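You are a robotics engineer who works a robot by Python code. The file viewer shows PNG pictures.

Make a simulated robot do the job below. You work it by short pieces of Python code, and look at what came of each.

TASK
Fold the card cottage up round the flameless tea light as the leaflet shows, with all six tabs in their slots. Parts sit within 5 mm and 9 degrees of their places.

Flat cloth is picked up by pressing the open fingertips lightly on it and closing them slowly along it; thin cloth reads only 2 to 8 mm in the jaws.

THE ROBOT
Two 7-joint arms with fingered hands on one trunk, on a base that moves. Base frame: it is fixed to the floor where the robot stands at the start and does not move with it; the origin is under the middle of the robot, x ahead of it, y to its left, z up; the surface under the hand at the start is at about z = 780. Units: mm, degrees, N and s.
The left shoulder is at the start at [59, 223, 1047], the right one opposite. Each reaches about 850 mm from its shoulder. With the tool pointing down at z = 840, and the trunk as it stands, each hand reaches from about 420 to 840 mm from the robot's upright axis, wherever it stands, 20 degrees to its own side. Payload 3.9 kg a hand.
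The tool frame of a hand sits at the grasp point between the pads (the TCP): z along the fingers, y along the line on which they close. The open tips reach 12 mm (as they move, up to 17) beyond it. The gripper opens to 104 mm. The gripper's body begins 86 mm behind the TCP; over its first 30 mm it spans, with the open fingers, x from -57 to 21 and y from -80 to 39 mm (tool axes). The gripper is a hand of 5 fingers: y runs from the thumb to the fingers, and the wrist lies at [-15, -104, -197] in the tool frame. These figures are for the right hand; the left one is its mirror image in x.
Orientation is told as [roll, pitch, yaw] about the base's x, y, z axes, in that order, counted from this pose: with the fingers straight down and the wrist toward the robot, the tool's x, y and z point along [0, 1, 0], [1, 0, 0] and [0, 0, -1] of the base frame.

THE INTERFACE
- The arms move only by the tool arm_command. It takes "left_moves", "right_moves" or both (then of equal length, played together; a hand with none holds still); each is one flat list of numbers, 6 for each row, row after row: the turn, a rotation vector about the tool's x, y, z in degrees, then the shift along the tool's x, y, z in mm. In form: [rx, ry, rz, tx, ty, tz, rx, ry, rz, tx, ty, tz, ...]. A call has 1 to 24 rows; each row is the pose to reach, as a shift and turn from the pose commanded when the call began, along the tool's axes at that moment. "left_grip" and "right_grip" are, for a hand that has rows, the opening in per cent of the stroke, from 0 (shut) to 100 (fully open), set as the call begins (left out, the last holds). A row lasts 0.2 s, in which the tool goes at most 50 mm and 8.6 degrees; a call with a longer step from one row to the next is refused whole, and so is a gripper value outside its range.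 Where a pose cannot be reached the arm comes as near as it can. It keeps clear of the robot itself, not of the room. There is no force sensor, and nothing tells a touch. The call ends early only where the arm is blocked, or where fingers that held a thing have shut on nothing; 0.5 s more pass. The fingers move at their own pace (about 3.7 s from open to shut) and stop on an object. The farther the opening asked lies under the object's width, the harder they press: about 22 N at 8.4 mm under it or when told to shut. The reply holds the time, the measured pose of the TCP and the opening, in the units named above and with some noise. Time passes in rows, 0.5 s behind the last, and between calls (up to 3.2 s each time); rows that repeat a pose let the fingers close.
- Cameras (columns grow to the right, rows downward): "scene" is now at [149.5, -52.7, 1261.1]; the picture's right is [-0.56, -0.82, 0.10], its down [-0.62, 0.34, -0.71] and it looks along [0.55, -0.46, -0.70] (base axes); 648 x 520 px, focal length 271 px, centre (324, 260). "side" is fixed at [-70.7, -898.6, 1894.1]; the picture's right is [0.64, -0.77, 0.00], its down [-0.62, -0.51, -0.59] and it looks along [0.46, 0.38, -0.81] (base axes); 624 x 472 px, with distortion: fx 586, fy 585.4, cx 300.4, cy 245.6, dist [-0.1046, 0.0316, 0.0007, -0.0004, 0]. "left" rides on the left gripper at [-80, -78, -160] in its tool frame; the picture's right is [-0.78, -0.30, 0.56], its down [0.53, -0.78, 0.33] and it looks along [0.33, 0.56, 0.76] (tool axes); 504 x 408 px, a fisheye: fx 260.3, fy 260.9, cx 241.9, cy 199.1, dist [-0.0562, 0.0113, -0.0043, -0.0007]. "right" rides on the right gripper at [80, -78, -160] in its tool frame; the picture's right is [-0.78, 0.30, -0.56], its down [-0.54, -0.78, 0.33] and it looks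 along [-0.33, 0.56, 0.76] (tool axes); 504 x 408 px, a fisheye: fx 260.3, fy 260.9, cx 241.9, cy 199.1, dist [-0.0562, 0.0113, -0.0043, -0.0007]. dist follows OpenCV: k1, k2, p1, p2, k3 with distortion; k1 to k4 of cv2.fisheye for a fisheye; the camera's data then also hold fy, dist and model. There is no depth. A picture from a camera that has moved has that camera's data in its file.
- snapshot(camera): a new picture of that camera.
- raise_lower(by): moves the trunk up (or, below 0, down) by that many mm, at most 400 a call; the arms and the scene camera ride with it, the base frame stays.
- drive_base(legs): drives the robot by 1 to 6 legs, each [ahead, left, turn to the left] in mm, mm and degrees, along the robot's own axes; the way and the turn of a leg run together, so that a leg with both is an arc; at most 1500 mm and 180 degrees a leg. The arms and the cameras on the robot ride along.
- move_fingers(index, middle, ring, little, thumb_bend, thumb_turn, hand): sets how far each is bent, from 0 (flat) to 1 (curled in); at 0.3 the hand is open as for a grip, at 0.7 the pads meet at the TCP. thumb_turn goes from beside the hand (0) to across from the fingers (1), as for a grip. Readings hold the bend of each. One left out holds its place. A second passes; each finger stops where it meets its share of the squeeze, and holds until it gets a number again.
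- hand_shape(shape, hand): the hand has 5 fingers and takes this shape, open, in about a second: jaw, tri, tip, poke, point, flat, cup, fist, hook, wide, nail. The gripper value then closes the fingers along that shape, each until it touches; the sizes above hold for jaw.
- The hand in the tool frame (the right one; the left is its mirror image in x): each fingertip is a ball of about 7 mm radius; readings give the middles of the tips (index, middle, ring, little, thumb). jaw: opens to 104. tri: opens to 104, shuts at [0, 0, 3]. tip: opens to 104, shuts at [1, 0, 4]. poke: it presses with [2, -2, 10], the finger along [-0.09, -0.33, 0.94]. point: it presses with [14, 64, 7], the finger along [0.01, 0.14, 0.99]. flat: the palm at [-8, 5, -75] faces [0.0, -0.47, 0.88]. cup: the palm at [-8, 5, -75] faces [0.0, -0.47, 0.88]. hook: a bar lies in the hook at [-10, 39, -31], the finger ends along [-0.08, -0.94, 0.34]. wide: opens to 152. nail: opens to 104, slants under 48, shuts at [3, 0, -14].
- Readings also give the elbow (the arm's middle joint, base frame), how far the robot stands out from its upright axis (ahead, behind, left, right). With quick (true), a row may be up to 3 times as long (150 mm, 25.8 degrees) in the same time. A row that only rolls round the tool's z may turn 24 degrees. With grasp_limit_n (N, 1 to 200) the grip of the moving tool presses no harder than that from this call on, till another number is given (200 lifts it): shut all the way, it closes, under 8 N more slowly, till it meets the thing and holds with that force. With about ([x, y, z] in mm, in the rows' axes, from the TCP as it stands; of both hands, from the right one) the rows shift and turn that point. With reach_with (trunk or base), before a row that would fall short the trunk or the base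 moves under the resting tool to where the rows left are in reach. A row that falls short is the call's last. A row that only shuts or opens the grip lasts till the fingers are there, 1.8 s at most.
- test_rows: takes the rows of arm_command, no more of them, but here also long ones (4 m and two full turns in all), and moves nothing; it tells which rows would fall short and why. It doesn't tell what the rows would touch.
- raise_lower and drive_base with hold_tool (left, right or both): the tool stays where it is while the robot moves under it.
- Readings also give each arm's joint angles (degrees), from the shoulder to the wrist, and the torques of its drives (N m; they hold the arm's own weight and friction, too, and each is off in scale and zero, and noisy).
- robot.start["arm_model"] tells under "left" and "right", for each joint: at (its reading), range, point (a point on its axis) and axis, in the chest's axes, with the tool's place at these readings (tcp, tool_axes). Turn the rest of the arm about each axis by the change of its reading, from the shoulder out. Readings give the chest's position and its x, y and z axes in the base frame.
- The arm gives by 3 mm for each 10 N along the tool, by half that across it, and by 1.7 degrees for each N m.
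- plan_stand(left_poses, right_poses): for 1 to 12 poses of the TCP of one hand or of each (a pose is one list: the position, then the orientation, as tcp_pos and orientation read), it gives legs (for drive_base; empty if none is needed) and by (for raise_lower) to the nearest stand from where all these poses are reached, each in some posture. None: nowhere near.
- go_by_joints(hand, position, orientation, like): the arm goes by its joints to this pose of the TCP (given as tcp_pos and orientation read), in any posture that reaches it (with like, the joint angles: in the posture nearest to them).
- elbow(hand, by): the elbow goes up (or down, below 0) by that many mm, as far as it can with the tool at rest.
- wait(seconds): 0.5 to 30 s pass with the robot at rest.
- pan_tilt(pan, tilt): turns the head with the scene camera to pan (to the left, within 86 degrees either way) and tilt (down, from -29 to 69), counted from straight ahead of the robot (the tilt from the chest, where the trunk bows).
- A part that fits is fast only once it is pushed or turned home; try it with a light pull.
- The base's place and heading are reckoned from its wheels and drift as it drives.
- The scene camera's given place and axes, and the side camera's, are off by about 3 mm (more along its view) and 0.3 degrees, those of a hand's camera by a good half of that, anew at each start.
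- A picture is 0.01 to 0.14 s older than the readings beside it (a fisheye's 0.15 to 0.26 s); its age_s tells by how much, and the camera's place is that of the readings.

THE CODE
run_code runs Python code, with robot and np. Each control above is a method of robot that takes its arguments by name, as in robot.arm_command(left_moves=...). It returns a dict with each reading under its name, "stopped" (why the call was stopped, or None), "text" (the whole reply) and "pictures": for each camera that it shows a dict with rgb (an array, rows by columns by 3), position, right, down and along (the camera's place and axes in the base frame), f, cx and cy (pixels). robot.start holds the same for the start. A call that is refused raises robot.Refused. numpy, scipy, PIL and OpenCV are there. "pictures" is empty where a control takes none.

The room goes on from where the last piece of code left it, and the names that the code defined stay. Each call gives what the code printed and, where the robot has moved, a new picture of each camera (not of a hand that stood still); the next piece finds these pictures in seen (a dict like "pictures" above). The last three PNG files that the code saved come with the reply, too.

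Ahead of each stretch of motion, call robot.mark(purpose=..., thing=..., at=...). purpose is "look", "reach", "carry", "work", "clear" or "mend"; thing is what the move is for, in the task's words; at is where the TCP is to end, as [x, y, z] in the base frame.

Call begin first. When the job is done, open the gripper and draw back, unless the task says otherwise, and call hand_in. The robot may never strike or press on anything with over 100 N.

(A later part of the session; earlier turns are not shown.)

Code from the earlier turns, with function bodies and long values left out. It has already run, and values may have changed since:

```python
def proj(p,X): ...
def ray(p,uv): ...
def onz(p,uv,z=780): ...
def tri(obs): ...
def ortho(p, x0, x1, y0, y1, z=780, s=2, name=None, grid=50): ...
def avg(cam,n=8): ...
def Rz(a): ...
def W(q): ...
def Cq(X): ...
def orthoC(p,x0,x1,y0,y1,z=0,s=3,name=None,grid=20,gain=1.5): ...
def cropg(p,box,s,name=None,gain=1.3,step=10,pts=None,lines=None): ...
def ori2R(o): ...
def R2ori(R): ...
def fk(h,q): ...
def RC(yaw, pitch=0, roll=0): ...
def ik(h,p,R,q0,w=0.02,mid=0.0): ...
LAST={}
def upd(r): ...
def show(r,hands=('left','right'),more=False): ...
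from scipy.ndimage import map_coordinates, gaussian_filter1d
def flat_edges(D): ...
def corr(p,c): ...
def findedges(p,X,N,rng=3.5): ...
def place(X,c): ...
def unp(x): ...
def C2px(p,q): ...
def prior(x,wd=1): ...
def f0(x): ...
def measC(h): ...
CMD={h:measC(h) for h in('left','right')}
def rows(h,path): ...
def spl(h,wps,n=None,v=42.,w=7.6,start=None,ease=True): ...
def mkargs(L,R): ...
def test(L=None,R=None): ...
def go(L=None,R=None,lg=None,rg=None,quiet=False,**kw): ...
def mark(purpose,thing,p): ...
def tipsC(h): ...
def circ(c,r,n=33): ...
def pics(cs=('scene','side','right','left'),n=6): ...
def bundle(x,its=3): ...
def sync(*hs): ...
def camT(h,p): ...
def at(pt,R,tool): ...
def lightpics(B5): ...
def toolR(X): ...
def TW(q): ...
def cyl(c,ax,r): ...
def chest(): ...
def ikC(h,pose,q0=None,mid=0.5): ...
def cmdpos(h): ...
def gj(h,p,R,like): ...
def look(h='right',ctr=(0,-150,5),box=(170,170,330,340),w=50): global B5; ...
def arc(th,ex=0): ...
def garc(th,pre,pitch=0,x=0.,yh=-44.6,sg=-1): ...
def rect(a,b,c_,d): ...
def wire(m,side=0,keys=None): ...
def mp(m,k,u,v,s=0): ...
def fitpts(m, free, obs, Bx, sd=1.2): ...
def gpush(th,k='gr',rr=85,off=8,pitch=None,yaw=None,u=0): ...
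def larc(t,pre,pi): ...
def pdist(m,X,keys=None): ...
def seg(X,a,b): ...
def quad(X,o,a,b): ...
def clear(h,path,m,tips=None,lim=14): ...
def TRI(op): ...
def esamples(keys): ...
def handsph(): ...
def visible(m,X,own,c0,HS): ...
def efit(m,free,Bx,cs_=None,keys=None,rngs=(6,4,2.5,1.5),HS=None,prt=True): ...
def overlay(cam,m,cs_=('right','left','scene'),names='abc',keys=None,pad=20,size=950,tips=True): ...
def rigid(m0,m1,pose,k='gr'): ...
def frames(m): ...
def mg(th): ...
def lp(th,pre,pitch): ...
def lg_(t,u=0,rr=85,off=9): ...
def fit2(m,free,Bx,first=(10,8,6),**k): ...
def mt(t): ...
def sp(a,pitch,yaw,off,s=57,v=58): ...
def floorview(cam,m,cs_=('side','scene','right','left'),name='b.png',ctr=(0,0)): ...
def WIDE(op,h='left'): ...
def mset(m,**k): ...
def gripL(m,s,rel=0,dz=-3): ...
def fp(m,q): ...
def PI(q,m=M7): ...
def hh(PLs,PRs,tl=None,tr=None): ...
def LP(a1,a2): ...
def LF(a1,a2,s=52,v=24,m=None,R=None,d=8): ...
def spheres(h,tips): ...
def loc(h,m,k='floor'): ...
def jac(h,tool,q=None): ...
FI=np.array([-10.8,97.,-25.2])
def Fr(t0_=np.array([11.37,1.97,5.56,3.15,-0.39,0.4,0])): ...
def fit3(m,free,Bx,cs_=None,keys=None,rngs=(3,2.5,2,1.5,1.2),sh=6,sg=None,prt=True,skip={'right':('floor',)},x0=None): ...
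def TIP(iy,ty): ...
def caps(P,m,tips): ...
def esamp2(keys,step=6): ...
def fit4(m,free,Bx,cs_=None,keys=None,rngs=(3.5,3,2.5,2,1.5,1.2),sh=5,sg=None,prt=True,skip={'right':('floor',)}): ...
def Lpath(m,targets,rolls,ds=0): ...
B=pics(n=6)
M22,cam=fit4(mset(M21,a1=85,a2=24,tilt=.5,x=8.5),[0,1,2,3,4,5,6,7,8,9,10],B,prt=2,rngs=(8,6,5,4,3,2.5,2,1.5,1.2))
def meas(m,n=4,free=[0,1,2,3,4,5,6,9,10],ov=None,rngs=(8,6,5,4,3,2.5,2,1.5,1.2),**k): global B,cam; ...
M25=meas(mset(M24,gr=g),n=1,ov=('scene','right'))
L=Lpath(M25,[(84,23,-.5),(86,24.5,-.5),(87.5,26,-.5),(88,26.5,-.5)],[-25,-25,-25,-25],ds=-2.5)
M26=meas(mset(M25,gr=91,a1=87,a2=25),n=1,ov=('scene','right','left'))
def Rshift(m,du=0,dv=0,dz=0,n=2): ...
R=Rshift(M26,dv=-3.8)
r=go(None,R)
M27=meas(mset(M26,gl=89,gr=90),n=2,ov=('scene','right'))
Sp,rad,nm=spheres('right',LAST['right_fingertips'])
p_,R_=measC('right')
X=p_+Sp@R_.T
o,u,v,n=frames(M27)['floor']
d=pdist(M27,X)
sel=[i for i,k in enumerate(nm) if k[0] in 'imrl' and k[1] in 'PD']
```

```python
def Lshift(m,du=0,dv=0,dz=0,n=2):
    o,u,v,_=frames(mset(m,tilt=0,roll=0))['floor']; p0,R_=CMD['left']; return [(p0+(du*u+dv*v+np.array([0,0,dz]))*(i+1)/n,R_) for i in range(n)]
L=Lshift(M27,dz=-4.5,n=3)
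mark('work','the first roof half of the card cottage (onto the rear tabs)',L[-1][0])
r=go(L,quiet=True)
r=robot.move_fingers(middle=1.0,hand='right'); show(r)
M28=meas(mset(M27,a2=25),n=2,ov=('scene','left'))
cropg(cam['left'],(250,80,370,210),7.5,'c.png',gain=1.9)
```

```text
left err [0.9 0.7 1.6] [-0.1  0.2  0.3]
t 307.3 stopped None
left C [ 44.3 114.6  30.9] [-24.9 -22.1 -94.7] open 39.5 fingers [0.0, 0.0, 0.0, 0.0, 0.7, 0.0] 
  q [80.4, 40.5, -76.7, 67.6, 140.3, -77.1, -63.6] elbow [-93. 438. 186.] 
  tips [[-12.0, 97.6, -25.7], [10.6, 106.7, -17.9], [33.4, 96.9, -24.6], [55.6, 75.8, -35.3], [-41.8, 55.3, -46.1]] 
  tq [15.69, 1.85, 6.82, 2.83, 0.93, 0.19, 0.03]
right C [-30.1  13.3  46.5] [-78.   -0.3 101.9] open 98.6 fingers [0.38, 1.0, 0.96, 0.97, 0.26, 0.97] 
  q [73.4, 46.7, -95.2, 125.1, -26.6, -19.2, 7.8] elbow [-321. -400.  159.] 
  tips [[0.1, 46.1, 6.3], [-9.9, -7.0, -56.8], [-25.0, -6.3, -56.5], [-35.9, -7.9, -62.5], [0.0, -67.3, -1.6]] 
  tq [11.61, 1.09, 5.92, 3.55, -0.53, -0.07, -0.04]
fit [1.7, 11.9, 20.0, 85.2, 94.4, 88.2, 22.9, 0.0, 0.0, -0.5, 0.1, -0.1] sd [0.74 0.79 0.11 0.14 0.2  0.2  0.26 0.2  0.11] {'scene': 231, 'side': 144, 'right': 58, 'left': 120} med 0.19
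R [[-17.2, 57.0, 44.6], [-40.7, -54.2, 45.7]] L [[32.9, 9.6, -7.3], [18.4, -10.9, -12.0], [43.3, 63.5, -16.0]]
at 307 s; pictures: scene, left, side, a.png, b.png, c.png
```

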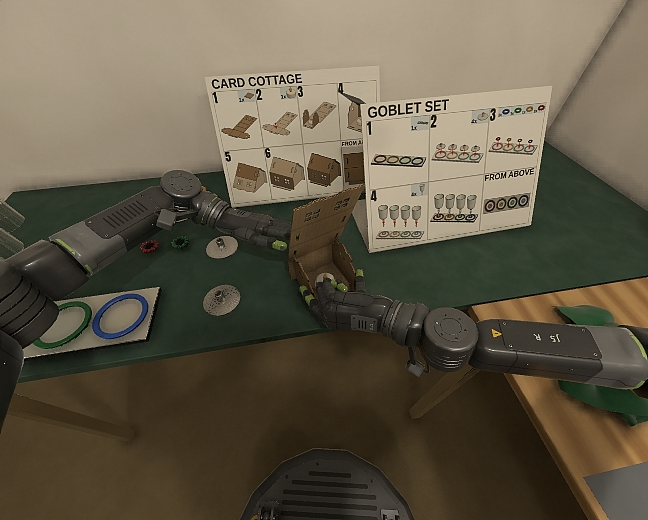

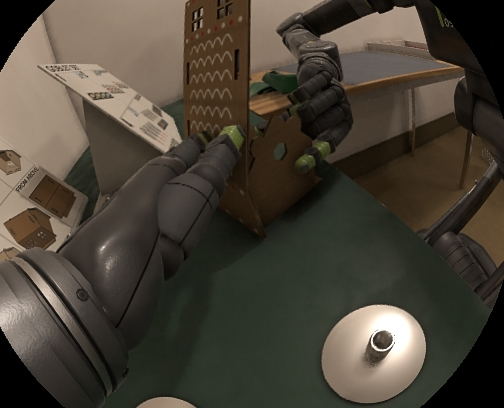

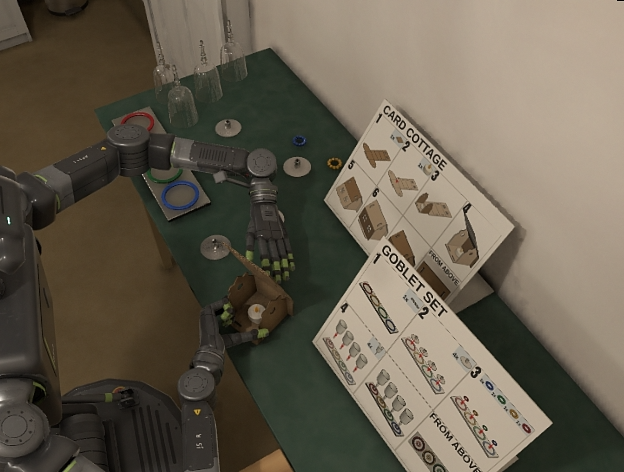

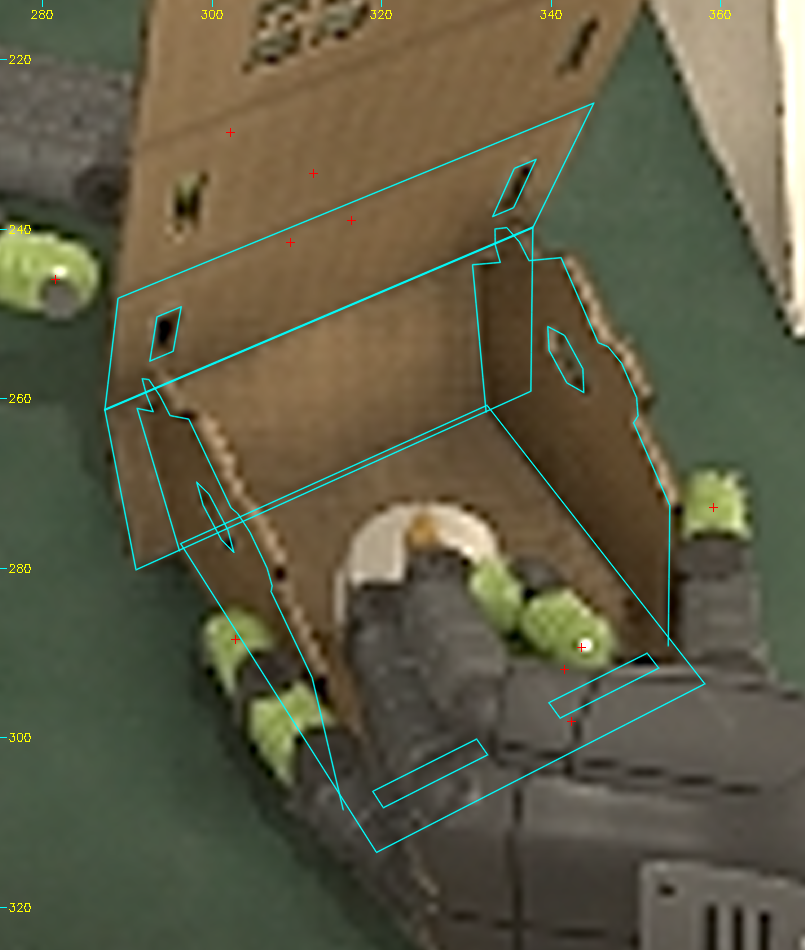

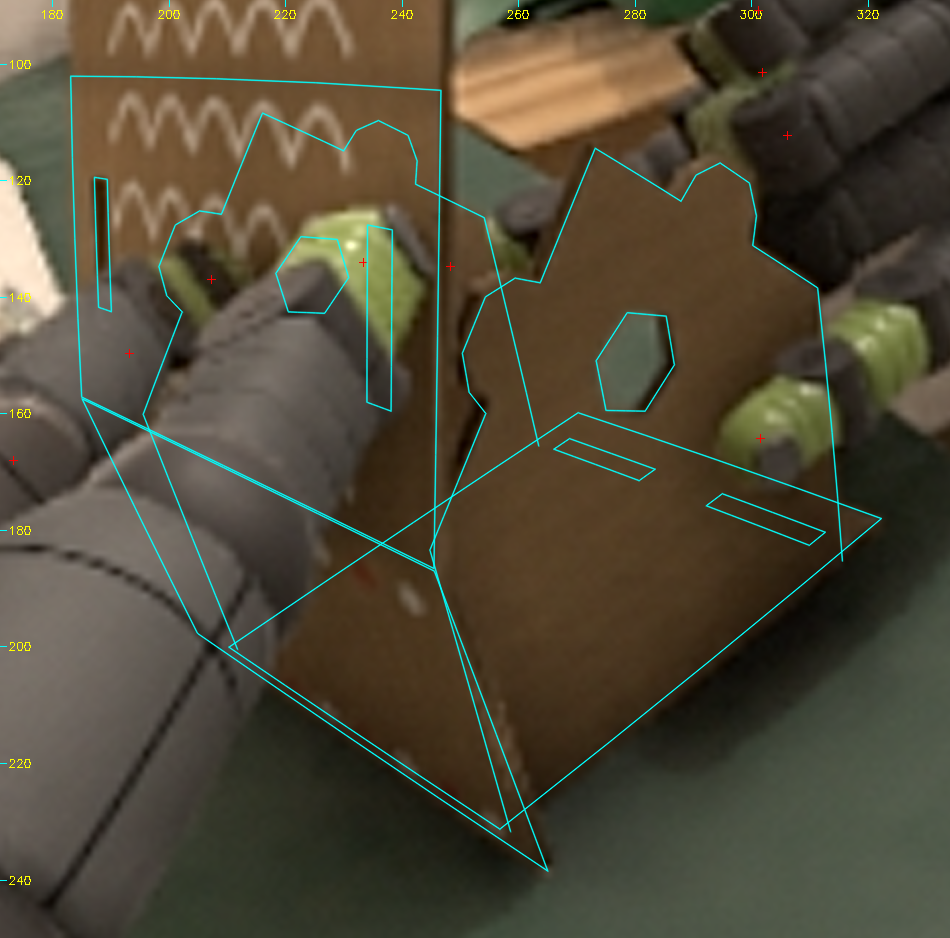

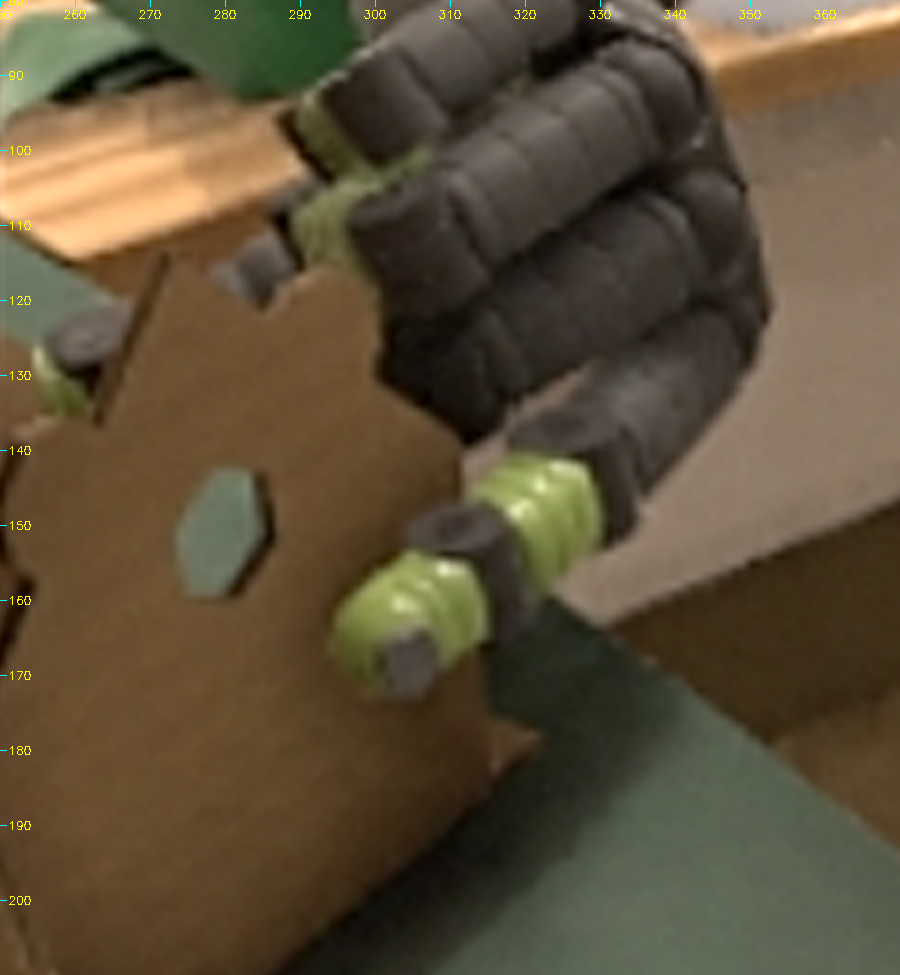

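```python
M28=mset(M28,gr=92.6,tilt=0,roll=0,z=0)
def q0L(m):
    t0=CMD['left'][0]+CMD['left'][1]@FI; o,u,v,n=frames(m)['r1']; return (t0-o)@np.array([u,v,n]).T
q0=q0L(M28); print(q0)
plan=[(86,22.5,0,0),(80,22,0,0),(72,21.5,0,0),(64,21,.03,.15),(56,20.5,.1,.35),(50,20,.25,.6),(47,20,.48,.8),(46.5,20,.72,.95),(47,20,.92,1),(48,20,1,1)]
ms=[mset(M28,a1=a,a2=b,yaw=M28[2]-7*g) for a,b,f,g in plan]
L=[LF(a,b,s=q0[0]+(84-q0[0])*f,v=q0[1]+(14-q0[1])*f,d=-q0[2]+(8+q0[2])*min(1,i/3),m=mm,R=RC(-95-2*f,-22,-25+5*f)) for i,((a,b,f,g),mm) in enumerate(zip(plan,ms))]
R=[rigid(M28,mm,CMD['right'],'floor') for mm in ms]
for P,mm in zip(L,ms):
    o,u,v,n=frames(mm)['r1']; print(((P[0]+np.array(LAST['left_fingertips'])@P[1].T-o)@np.array([u,v,n]).T)[[0,4]].round(1).tolist())
clear('left',L,ms,lim=25); test(L,R)
```

```text
[29.44221962  9.05154653 -6.13044647]
[[30.8, 9.2, -5.7], [41.6, 63.1, -14.3]]
[[30.7, 9.2, -6.1], [42.4, 63.1, -13.5]]
[[30.6, 9.2, -6.6], [43.3, 63.1, -12.2]]
[[32.1, 9.4, -7.0], [45.3, 63.3, -9.7]]
[[35.8, 9.7, -6.9], [48.8, 63.8, -6.2]]
[[43.8, 10.4, -6.8], [55.9, 64.6, -3.1]]
[[56.3, 11.5, -6.7], [67.2, 65.8, -1.2]]
[[69.3, 12.7, -6.7], [79.4, 67.0, -0.1]]
[[80.2, 13.7, -6.7], [89.8, 68.1, 0.1]]
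[[84.6, 14.1, -6.7], [94.2, 68.5, -0.0]]
left {'gl': (20.5, 't1.0', 0), 'back': (11.6, 'mT', 0), 'r1': (-2.3, 'iT', 0), 'r2': (-1.6, 't1.0', 6), 'front': (24.8, 't1.0', 9)}
every row is in reach
left fingertips at the last pose, as now bent (base frame): [[485.0, -428.0, 901.0], [496.0, -449.0, 892.0], [520.0, -453.0, 886.0], [551.0, -445.0, 881.0], [489.0, -375.0, 913.0]]
right fingertips at the last pose, as now bent (base frame): [[351.0, -370.0, 824.0], [280.0, -406.0, 847.0], [284.0, -406.0, 862.0], [279.0, -407.0, 874.0], [315.0, -478.0, 826.0]]
at 307 s; pictures: scene, side
```

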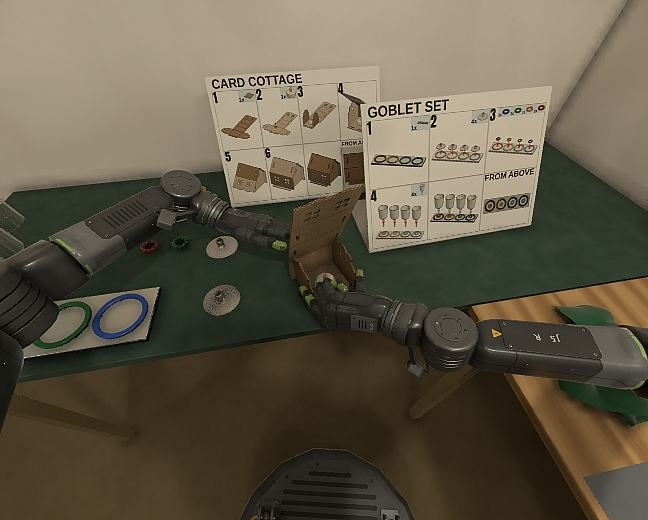

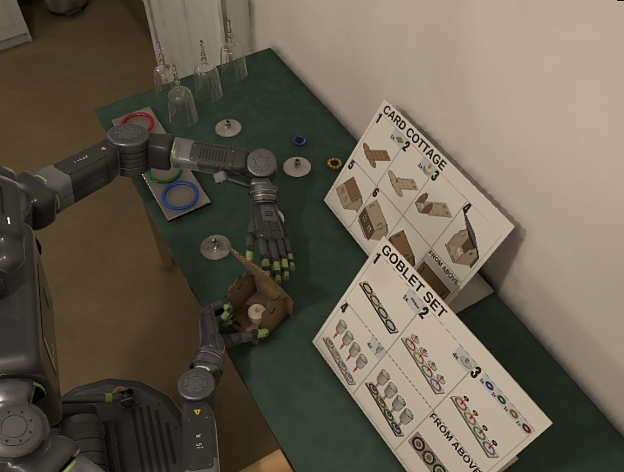

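```python
L=[LF(a,b,s=q0[0]+(84-q0[0])*f,v=q0[1]+(10-q0[1])*f,d=-q0[2]+(8.5+q0[2])*min(1,i/3),m=mm,R=RC(-95-9*min(1,i/6),-22,-25-25*min(1,i/6))) for i,((a,b,f,g),mm) in enumerate(zip(plan,ms))]
TL=[]
for P,mm in zip(L,ms):
    o,u,v,n=frames(mm)['r1']; TL.append(((P[0]+np.array(LAST['left_fingertips'])@P[1].T-o)@np.array([u,v,n]).T).round(1)); print(TL[-1][[0,1,4]].tolist())
clear('left',L,ms,lim=25); t_=robot.test_rows(**mkargs(L,R))['text']; print(t_[:80])
assert t_.startswith('every row') and max(t[4][2] for t in TL)<-8
mark('mend','the card cottage (ease the roof back for a better hold)',L[-1][0])
r=go(L,R)
M29=meas(ms[-1],n=2,ov=('scene','left'),rngs=(12,10,8,6,5,4,3,2.5,2,1.5,1.2))
```

```text
[[30.8, 9.2, -5.7], [16.4, -11.3, -10.7], [41.6, 63.1, -14.3]]
[[30.8, 9.3, -6.4], [16.4, -11.4, -11.0], [42.8, 62.4, -17.6]]
[[30.7, 9.3, -7.1], [16.2, -11.3, -11.8], [45.1, 61.4, -20.2]]
[[32.3, 9.3, -7.8], [17.6, -11.0, -13.1], [49.5, 60.4, -21.2]]
[[36.0, 9.3, -7.7], [21.1, -10.6, -13.8], [56.3, 59.5, -20.7]]
[[44.2, 9.4, -7.6], [28.9, -10.0, -14.3], [67.0, 58.6, -20.1]]
[[56.7, 9.6, -7.6], [40.6, -9.2, -13.9], [81.4, 57.6, -21.0]]
[[69.8, 9.8, -7.6], [53.9, -9.0, -14.4], [94.3, 58.2, -19.9]]
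[[80.7, 10.0, -7.6], [64.8, -8.8, -14.4], [105.0, 58.6, -19.9]]
[[85.1, 10.1, -7.6], [69.1, -8.8, -14.1], [109.1, 58.6, -20.3]]
left {'gl': (20.5, 't1.0', 0), 'back': (11.6, 'mT', 0), 'r1': (-2.3, 'iT', 0), 'r2': (-0.4, 'iT', 7), 'front': (17.5, 't1.0', 9), 'leaf': (-11.6, 'wrist', 7)}
left hand would fall short: row 5, 6, 7, 8, 9, 10 (row 5: joint 6 at its end (1 
Traceback (most recent call last):
  File "code130", line 7, in <module>
    assert t_.startswith('every row') and max(t[4][2] for t in TL)<-8
           ^^^^^^^^^^^^^^^^^^^^^^^^^^^^^^^^^^^^^^^^^^^^^^^^^^^^^^^^^^
AssertionError
at 307 s; pictures: scene, side
```

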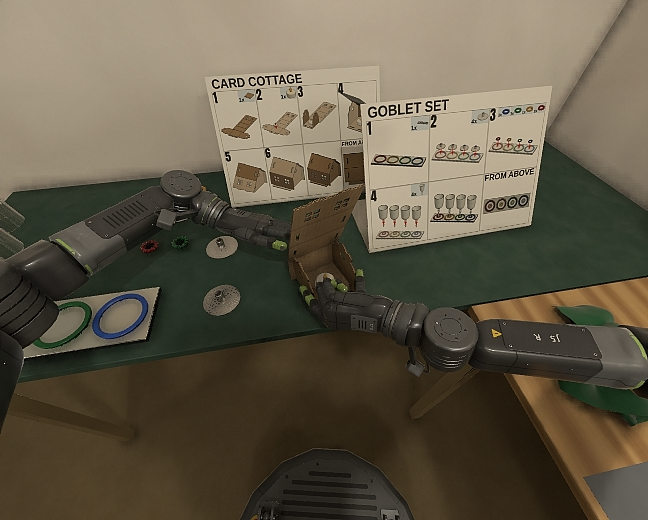

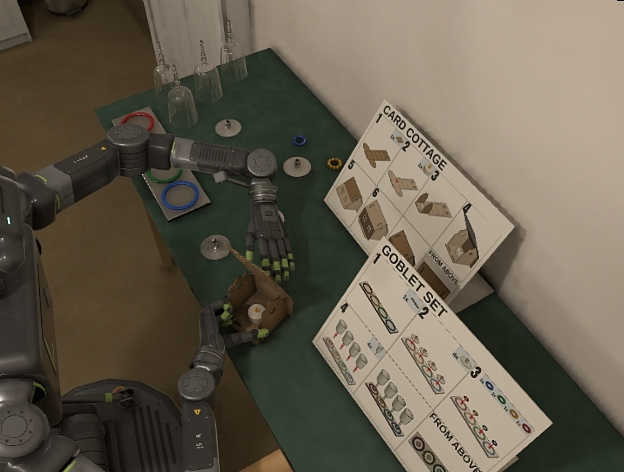

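```python
plan=[(86,22.5,0,0),(80,22,0,0),(72,21.5,0,0),(65,21,.03,.15),(59,20.5,.1,.35),(55,20,.25,.6),(52,20,.48,.8),(51,20,.72,.95),(51,20,.92,1),(51,20,1,1)]
ms=[mset(M28,a1=a,a2=b,yaw=M28[2]-5*g) for a,b,f,g in plan]
R=[rigid(M28,mm,CMD['right'],'floor') for mm in ms]
L=[LF(a,b,s=q0[0]+(84-q0[0])*f,v=q0[1]+(11-q0[1])*f,d=-q0[2]+(8.5+q0[2])*min(1,i/3),m=mm,R=RC(-95-2*min(1,i/6),-22,-25-12*min(1,i/6))) for i,((a,b,f,g),mm) in enumerate(zip(plan,ms))]
TL=[]
for P,mm in zip(L,ms):
    o,u,v,n=frames(mm)['r1']; TL.append(((P[0]+np.array(LAST['left_fingertips'])@P[1].T-o)@np.array([u,v,n]).T).round(1)); print(TL[-1][[0,1,4]].tolist())
clear('left',L,ms,lim=60); t_=robot.test_rows(**mkargs(L,R))['text']; print(t_[:150])
q,e,Jt=ikC('left',L[7]); print(q.round(),Jt.round())
```

```text
[[30.8, 9.2, -5.7], [16.4, -11.3, -10.7], [41.6, 63.1, -14.3]]
[[30.7, 9.2, -6.3], [16.7, -11.3, -12.2], [42.7, 62.8, -15.2]]
[[30.7, 9.2, -7.0], [17.1, -11.3, -14.0], [44.3, 62.5, -15.5]]
[[32.2, 9.3, -7.7], [19.2, -11.1, -15.9], [47.4, 62.3, -15.0]]
[[36.0, 9.4, -7.6], [23.4, -10.8, -16.9], [52.4, 62.2, -13.5]]
[[44.1, 9.7, -7.5], [31.8, -10.3, -17.6], [61.4, 62.3, -12.4]]
[[56.6, 10.1, -7.5], [44.3, -9.7, -17.9], [74.7, 62.5, -11.8]]
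[[69.7, 10.6, -7.5], [57.6, -9.2, -18.3], [87.7, 63.1, -10.8]]
[[80.6, 11.0, -7.5], [68.6, -8.7, -18.4], [98.5, 63.5, -10.6]]
[[85.0, 11.1, -7.5], [72.9, -8.6, -18.4], [102.9, 63.7, -10.6]]
left {'gl': (20.5, 't1.0', 0), 'gr': (29.7, 'mT', 0), 'back': (11.6, 'mT', 0), 'r1': (-2.3, 'iT', 0), 'r2': (-0.5, 'iT', 9), 'front': (17.3, 't1.0', 9), 'table': (44.9, 'lT', 4), 'foot': (36.1, 'flange', 3)}
left hand would fall short: row 7, 8, 9, 10 (row 7: the arm is stretched; short by 13.0 mm and 2.0 degrees; the last pose is in reach with the trunk m
[  89.   13.  -76.    7.  138. -113.  -76.] [[-393.  235.  268.]
 [-378.  303.  267.]
 [-282.  304.  249.]
 [ -56.  287.  208.]
 [  41.  295.  188.]
 [ 242.  272.  154.]
 [ 212.  231.  133.]]
at 307 s; pictures: scene, side
```

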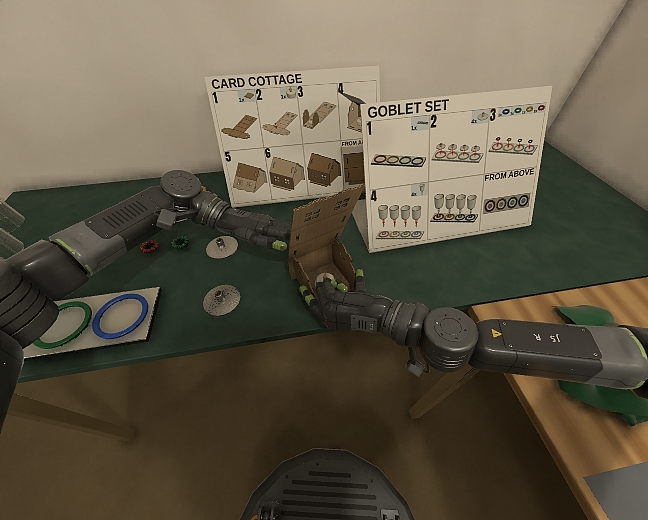

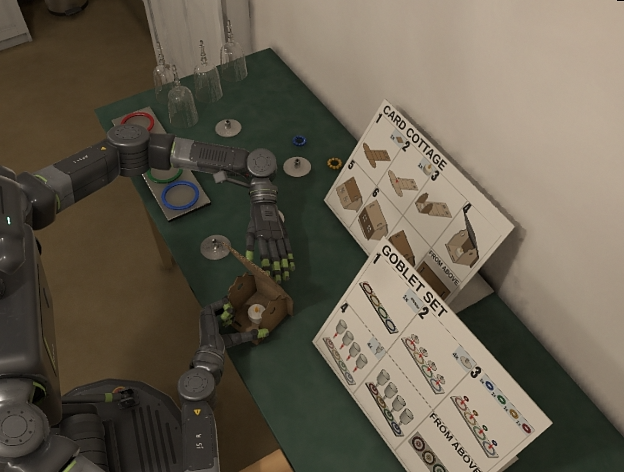

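```python
plan=[(86,22.5,0,0),(80,22,0,0),(72,21.5,0,0),(65,21,.03,.15),(59,20.5,.1,.35),(55,20,.25,.6),(53,20,.48,.8),(52.5,20,.72,.95),(52.5,20,.92,1),(53,20,1,1)]
ms=[mset(M28,a1=a,a2=b,yaw=M28[2]-4*g) for a,b,f,g in plan]
R=[rigid(M28,mm,CMD['right'],'floor') for mm in ms]
L=[LF(a,b,s=q0[0]+(84-q0[0])*f,v=q0[1]+(15-q0[1])*min(1,i/6),d=-q0[2]+(8.5+q0[2])*min(1,i/3),m=mm,R=RC(-95,-22,-25)) for i,((a,b,f,g),mm) in enumerate(zip(plan,ms))]
clear('left',L,ms,lim=20); t_=robot.test_rows(**mkargs(L,R))['text']; print(t_[:150])
assert t_.startswith('every row')
mark('mend','the card cottage (ease the roof back for a better hold)',L[-1][0])
r=go(L,R)
M29=meas(ms[-1],n=2,ov=('scene','left'),rngs=(12,10,8,6,5,4,3,2.5,2,1.5,1.2))
```

```text
left {'back': (11.6, 'mT', 0), 'r1': (-2.3, 'iT', 0), 'r2': (-0.7, 'iT', 7)}
every row is in reach
left fingertips at the last pose, as now bent (base frame): [[475.0, -420.0, 908.0], [485.0, -441.0, 897.0], [508.0, -444.0, 889
left err [0.3 0.4 0.2] [0.1 0.1 0.1]
right err [ 0.1  0.6 -0.4] [-0.2  0.2  0.1]
t 309.7 stopped None
left C [112.8 137.3  65.5] [-25.1 -21.9 -94.9] open 39.2 fingers [0.0, 0.0, 0.0, 0.0, 0.7, 0.0] 
  q [88.0, 29.8, -77.0, 39.1, 141.2, -93.5, -69.9] elbow [-67. 380. 213.] 
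  tips [[-11.1, 95.7, -23.8], [10.6, 106.7, -17.9], [33.4, 96.9, -24.6], [55.6, 75.8, -35.3], [-41.8, 55.3, -46.1]] 
  tq [18.37, 2.17, 5.65, 2.91, 1.02, 0.16, 0.02]
right C [-30.   14.8  45.1] [-77.8   0.2  98.1] open 98.4 fingers [0.38, 1.0, 0.96, 0.97, 0.26, 0.97] 
  q [73.7, 44.8, -96.7, 126.5, -24.9, -26.4, 6.4] elbow [-310. -393.  159.] 
  tips [[0.1, 46.1, 6.3], [-10.2, -7.0, -57.8], [-25.0, -6.3, -56.5], [-35.9, -7.9, -62.5], [0.0, -67.3, -1.6]] 
  tq [11.56, 0.81, 5.28, 3.87, -0.52, 0.05, 0.03]
fit [3.9, 13.7, 17.5, 85.5, 92.6, 52.7, 21.0, 0.0, 0.0, -0.2, 0.1, 0.0] sd [0.74 0.72 0.1  0.14 0.17 0.22 0.22 0.17 0.1 ] {'scene': 242, 'side': 270, 'right': 64, 'left': 156} med 0.14
R [[-18.7, 55.9, 42.5], [-44.7, -54.8, 44.7]] L [[82.3, 12.4, -6.9], [76.2, -8.5, -19.1], [97.9, 65.6, -4.4]]
at 310 s; pictures: scene, right, left, side, a.png, b.png
```

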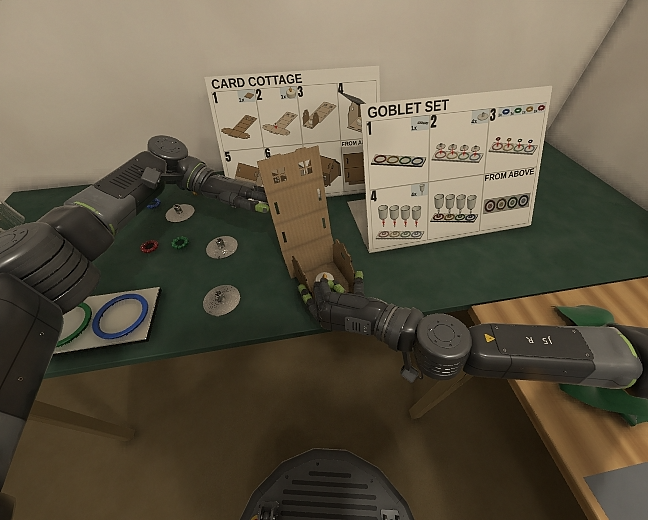

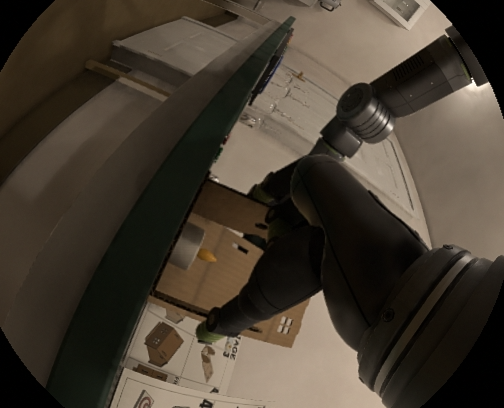

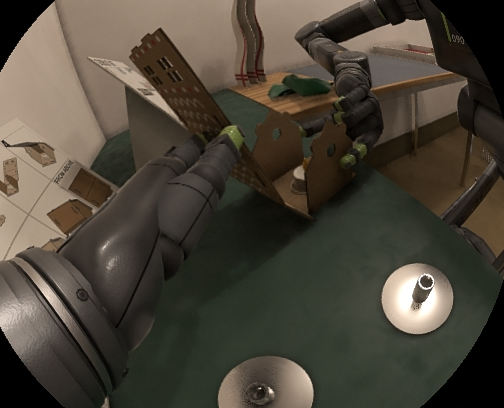

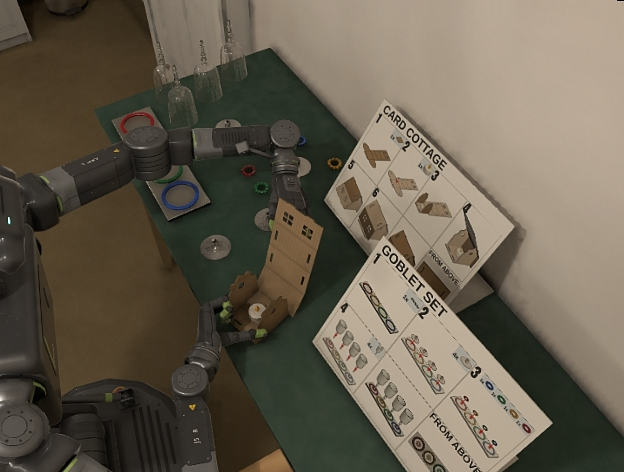

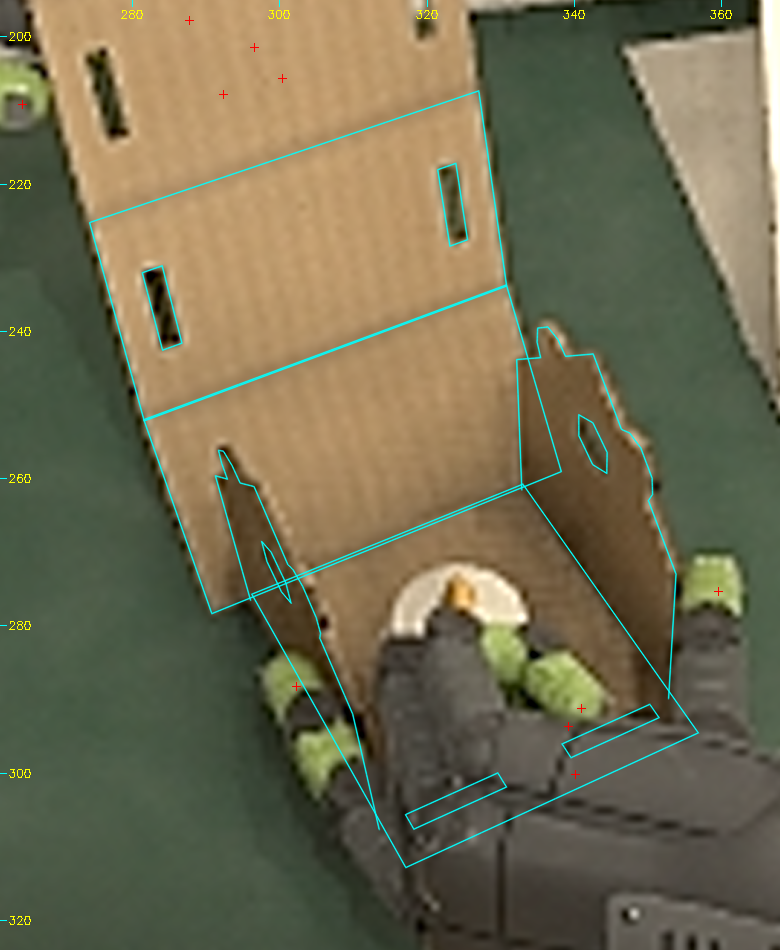

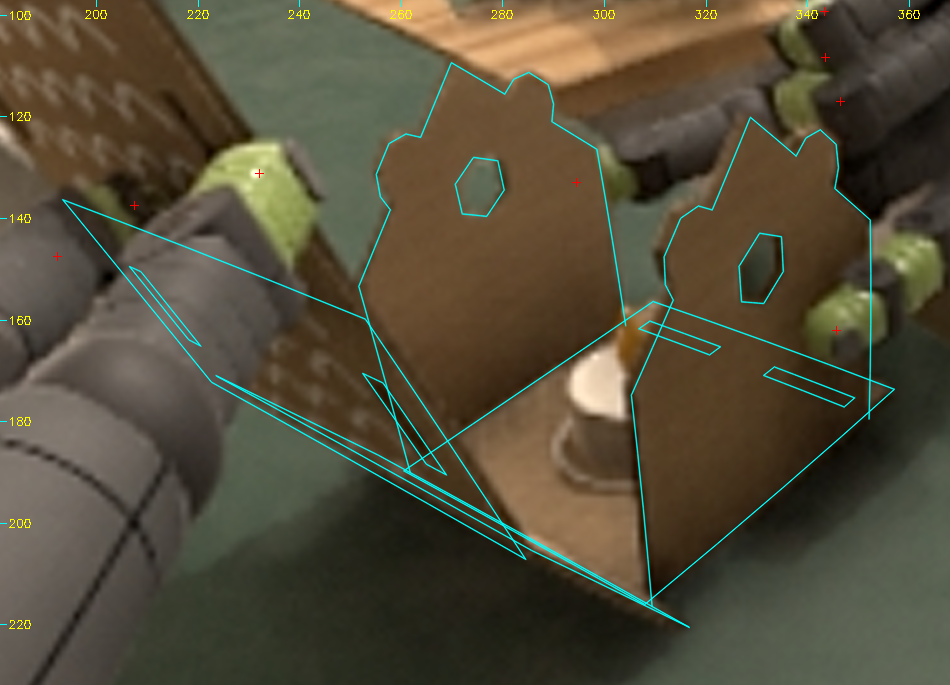

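```python
MR,_=fit4(M29,[0,1,2,3,4,5,6,11],B,sg={'right':(.05,.03)}); MR=mset((MR+M29)/2,tilt=0,roll=0); print(loc('right',MR)[[0,4]])
TT=np.array([0.5,-67.3,-1.6]); Rr=RC(MR[2]+87.5,-3.5,-78)
R=spl('right',[at(fp(MR,(-41,-68,45)),RC(100.5,-1,-78),TT),at(fp(MR,(-33,-74,48)),Rr,TT)],n=6)
t_=robot.test_rows(**mkargs(None,R))['text']; print(t_[:60]); assert t_.startswith('every row')
mark('mend','the two gables of the card cottage (square the grip)',R[-1][0])
r=robot.move_fingers(index=0.1,hand='right'); show(r,['right'])
r=go(None,R)
M30=meas(mset(M29,gl=66,gr=72),n=2,ov=('scene','right','side'),rngs=(12,10,8,6,5,4,3,2.5,2,1.5,1.2))
```

```text
fit [3.5, 13.9, 17.5, 85.5, 92.6, 52.6, 21.1, 0.0, 0.0, -0.2, 0.1, -0.1] sd [0.32 0.21 0.07 0.13 0.17 0.2  0.22 0.46] {'scene': 242, 'side': 271, 'right': 61, 'left': 156} med 0.16
[[-18.3  55.6  42.6]
 [-44.4 -55.   44.7]]
every row is in reach
right fingertips at the last pose, as 
t 310.9 stopped None
right C [-30.   14.7  45.2] [-77.8   0.2  98. ] open 125.3 fingers [0.19, 1.0, 0.96, 0.97, 0.25, 0.97] 
  q [73.7, 44.8, -96.7, 126.5, -24.9, -26.4, 6.4] elbow [-310. -393.  159.] 
  tips [[8.9, 71.9, -3.3], [-10.2, -7.0, -57.8], [-25.0, -6.3, -56.5], [-35.9, -7.9, -62.5], [0.0, -67.3, -1.6]] 
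  tq [10.98, 0.94, 5.55, 3.53, -0.56, -0.03, -0.01]
right err [-0.1 -0.7  0.1] [-0.1 -0.  -0.4]
t 312.7 stopped None
right C [-21.4  -2.1  53.3] [-78.   -3.4 104.6] open 138.1 fingers [0.09, 1.0, 0.96, 0.97, 0.1, 0.97] 
  q [69.6, 49.5, -88.5, 121.9, -28.9, -8.6, 11.7] elbow [-339. -408.  154.] 
  tips [[9.8, 85.9, -14.7], [-10.2, -7.0, -57.8], [-25.0, -6.3, -56.5], [-35.9, -7.9, -62.5], [0.2, -65.8, -0.1]] 
  tq [11.76, 2.1, 5.49, 3.7, -0.15, -0.19, 0.01]
fit [7.8, 14.6, 20.0, 65.4, 75.4, 54.8, 21.7, 0.0, 0.0, -0.7, 0.1, 0.0] sd [0.73 0.72 0.1  0.12 0.15 0.21 0.22 0.14 0.1 ] {'scene': 240, 'side': 261, 'right': 96, 'left': 197} med 0.16
R [[-42.1, 81.6, 50.8], [-40.1, -71.1, 48.5]] L [[82.4, 8.4, -7.4], [74.8, -13.4, -19.3], [97.6, 61.1, -8.7]]
at 313 s; pictures: scene, right, side, a.png, b.png, c.png
```

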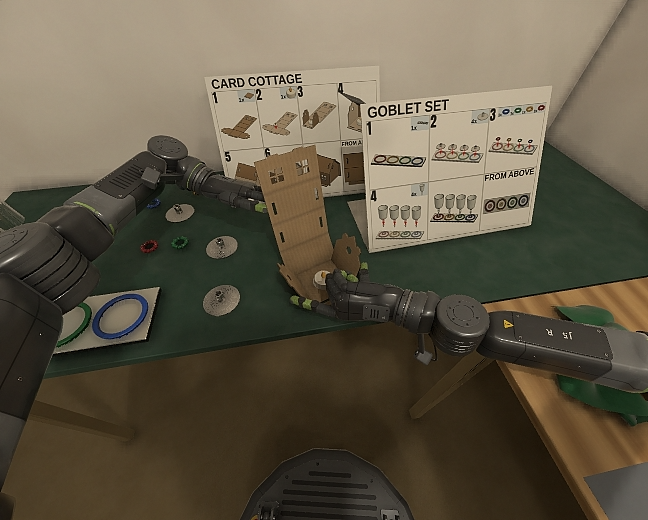

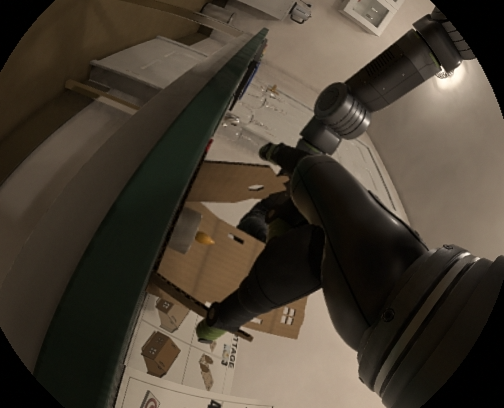

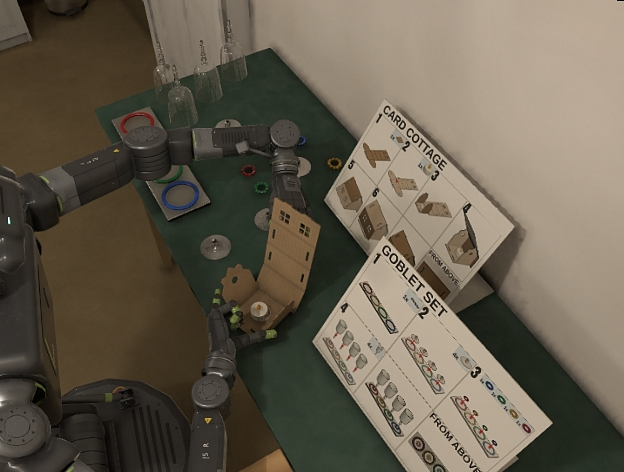

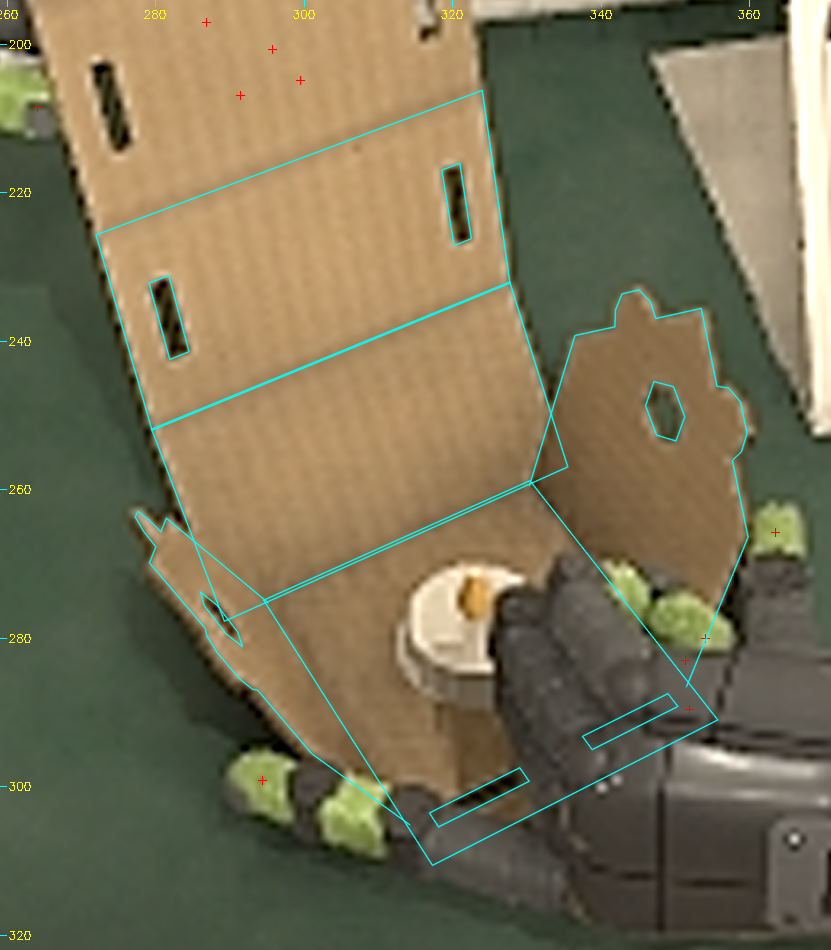

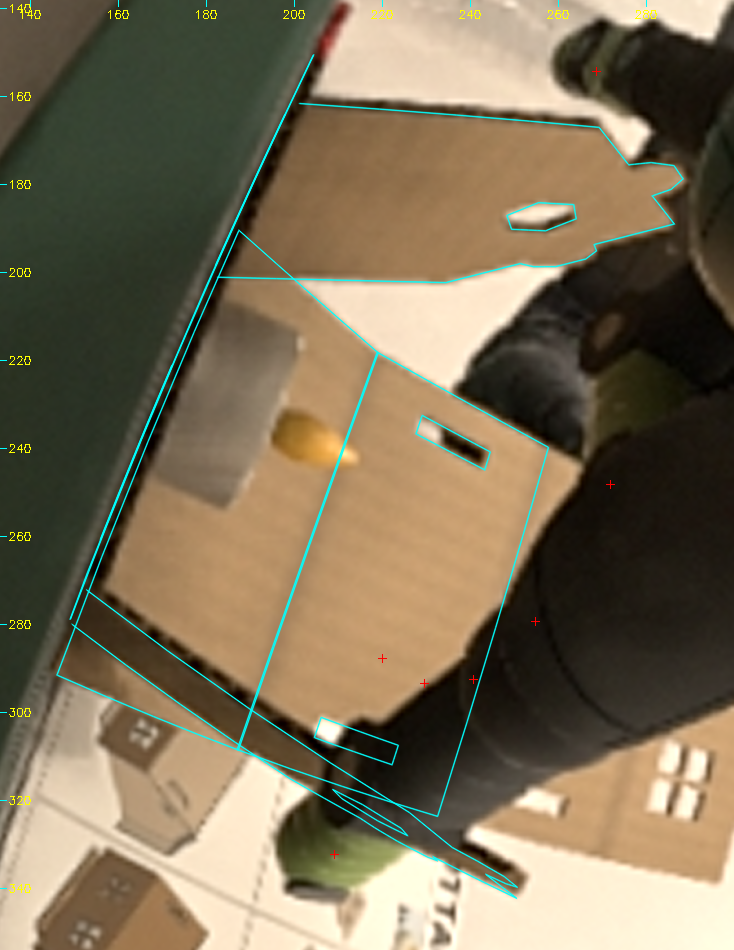

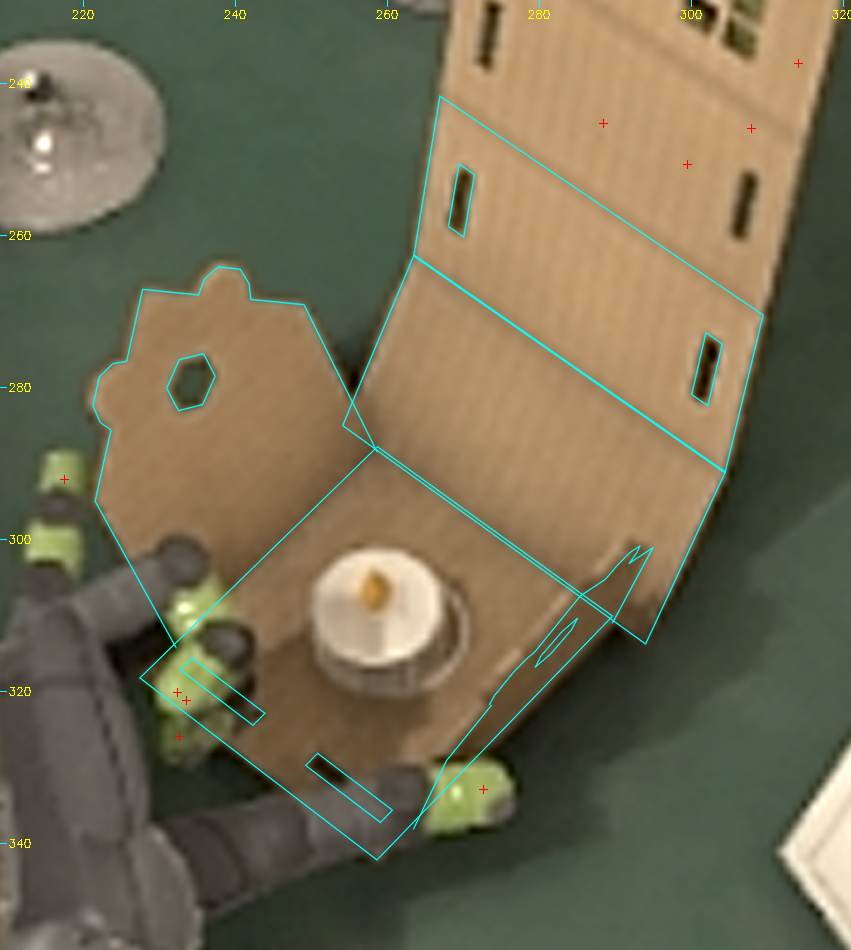

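```python
mark('work','the two gables of the card cottage (hold upright)',CMD['right'][0])
r=robot.move_fingers(index=0.315,thumb_bend=0.31,hand='right')
r=robot.wait(seconds=0.8); show(r,['right'])
def gang(m,cam,k,c='scene',rg=6):
    i=3 if k=='gl' else 4; gs=np.arange(-rg,rg+.01,.1)+m[i]; uv=np.vstack([np.linspace((-41,61),(-30,72),6),np.linspace((-29,85),(-24.5,89),3),np.linspace((-13,89),(-2,100),6)]); im=cam[c]['rgbf'][...,0]; sc=[]
    for g in gs:
        mm=m.copy(); mm[i]=g; o,u,v,n=frames(mm)[k]; X=o+uv[:,:1]*u+uv[:,1:]*v; val=lambda d:(lambda q:map_coordinates(im,[q[:,1],q[:,0]],order=1))(proj(cam[c],W(X+d*n)))
        sc.append(((val(0)+val(.5)+val(-.5))/3-np.maximum(val(2.2),val(-2.2))).mean())
    sc=gaussian_filter1d(np.array(sc),3); return round(gs[np.argmax(sc)],1),round(sc.max())
M31=meas(mset(M30,gl=88,gr=88,yaw=16,x=14,y=16,a1=58),n=2,ov=('scene','right','side'),rngs=(14,12,10,8,6,5,4,3,2.5,2,1.5,1.2))
print([gang(M31,cam,k) for k in('gl','gr')])
```

```text
t 315.0 stopped None
right C [-21.4  -2.3  53.3] [-78.   -3.4 104.6] open 98.5 fingers [0.32, 1.0, 0.96, 0.97, 0.36, 0.99] 
  q [69.6, 49.5, -88.5, 122.0, -28.9, -8.7, 11.7] elbow [-339. -408.  154.] 
  tips [[7.4, 54.9, 4.1], [-10.2, -7.0, -57.8], [-25.0, -6.3, -56.5], [-35.9, -7.9, -62.5], [-5.3, -58.2, 0.7]] 
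  tq [11.11, 1.3, 5.93, 3.56, -0.26, -0.05, -0.01]
fit [17.5, 11.1, 18.2, 84.9, 85.0, 58.1, 21.3, 0.0, 0.0, -0.6, -0.0, 0.0] sd [0.73 0.72 0.1  0.13 0.14 0.2  0.21 0.17 0.1 ] {'scene': 253, 'side': 242, 'right': 88, 'left': 157} med 0.17
R [[-35.7, 54.5, 47.7], [-43.6, -58.9, 54.0]] L [[77.7, 16.7, -7.7], [70.4, -3.8, -18.7], [93.6, 70.4, -6.8]]
[(np.float64(86.5), 3), (np.float64(86.1), 13)]
at 315 s; pictures: scene, right, side, a.png, b.png, c.png
```

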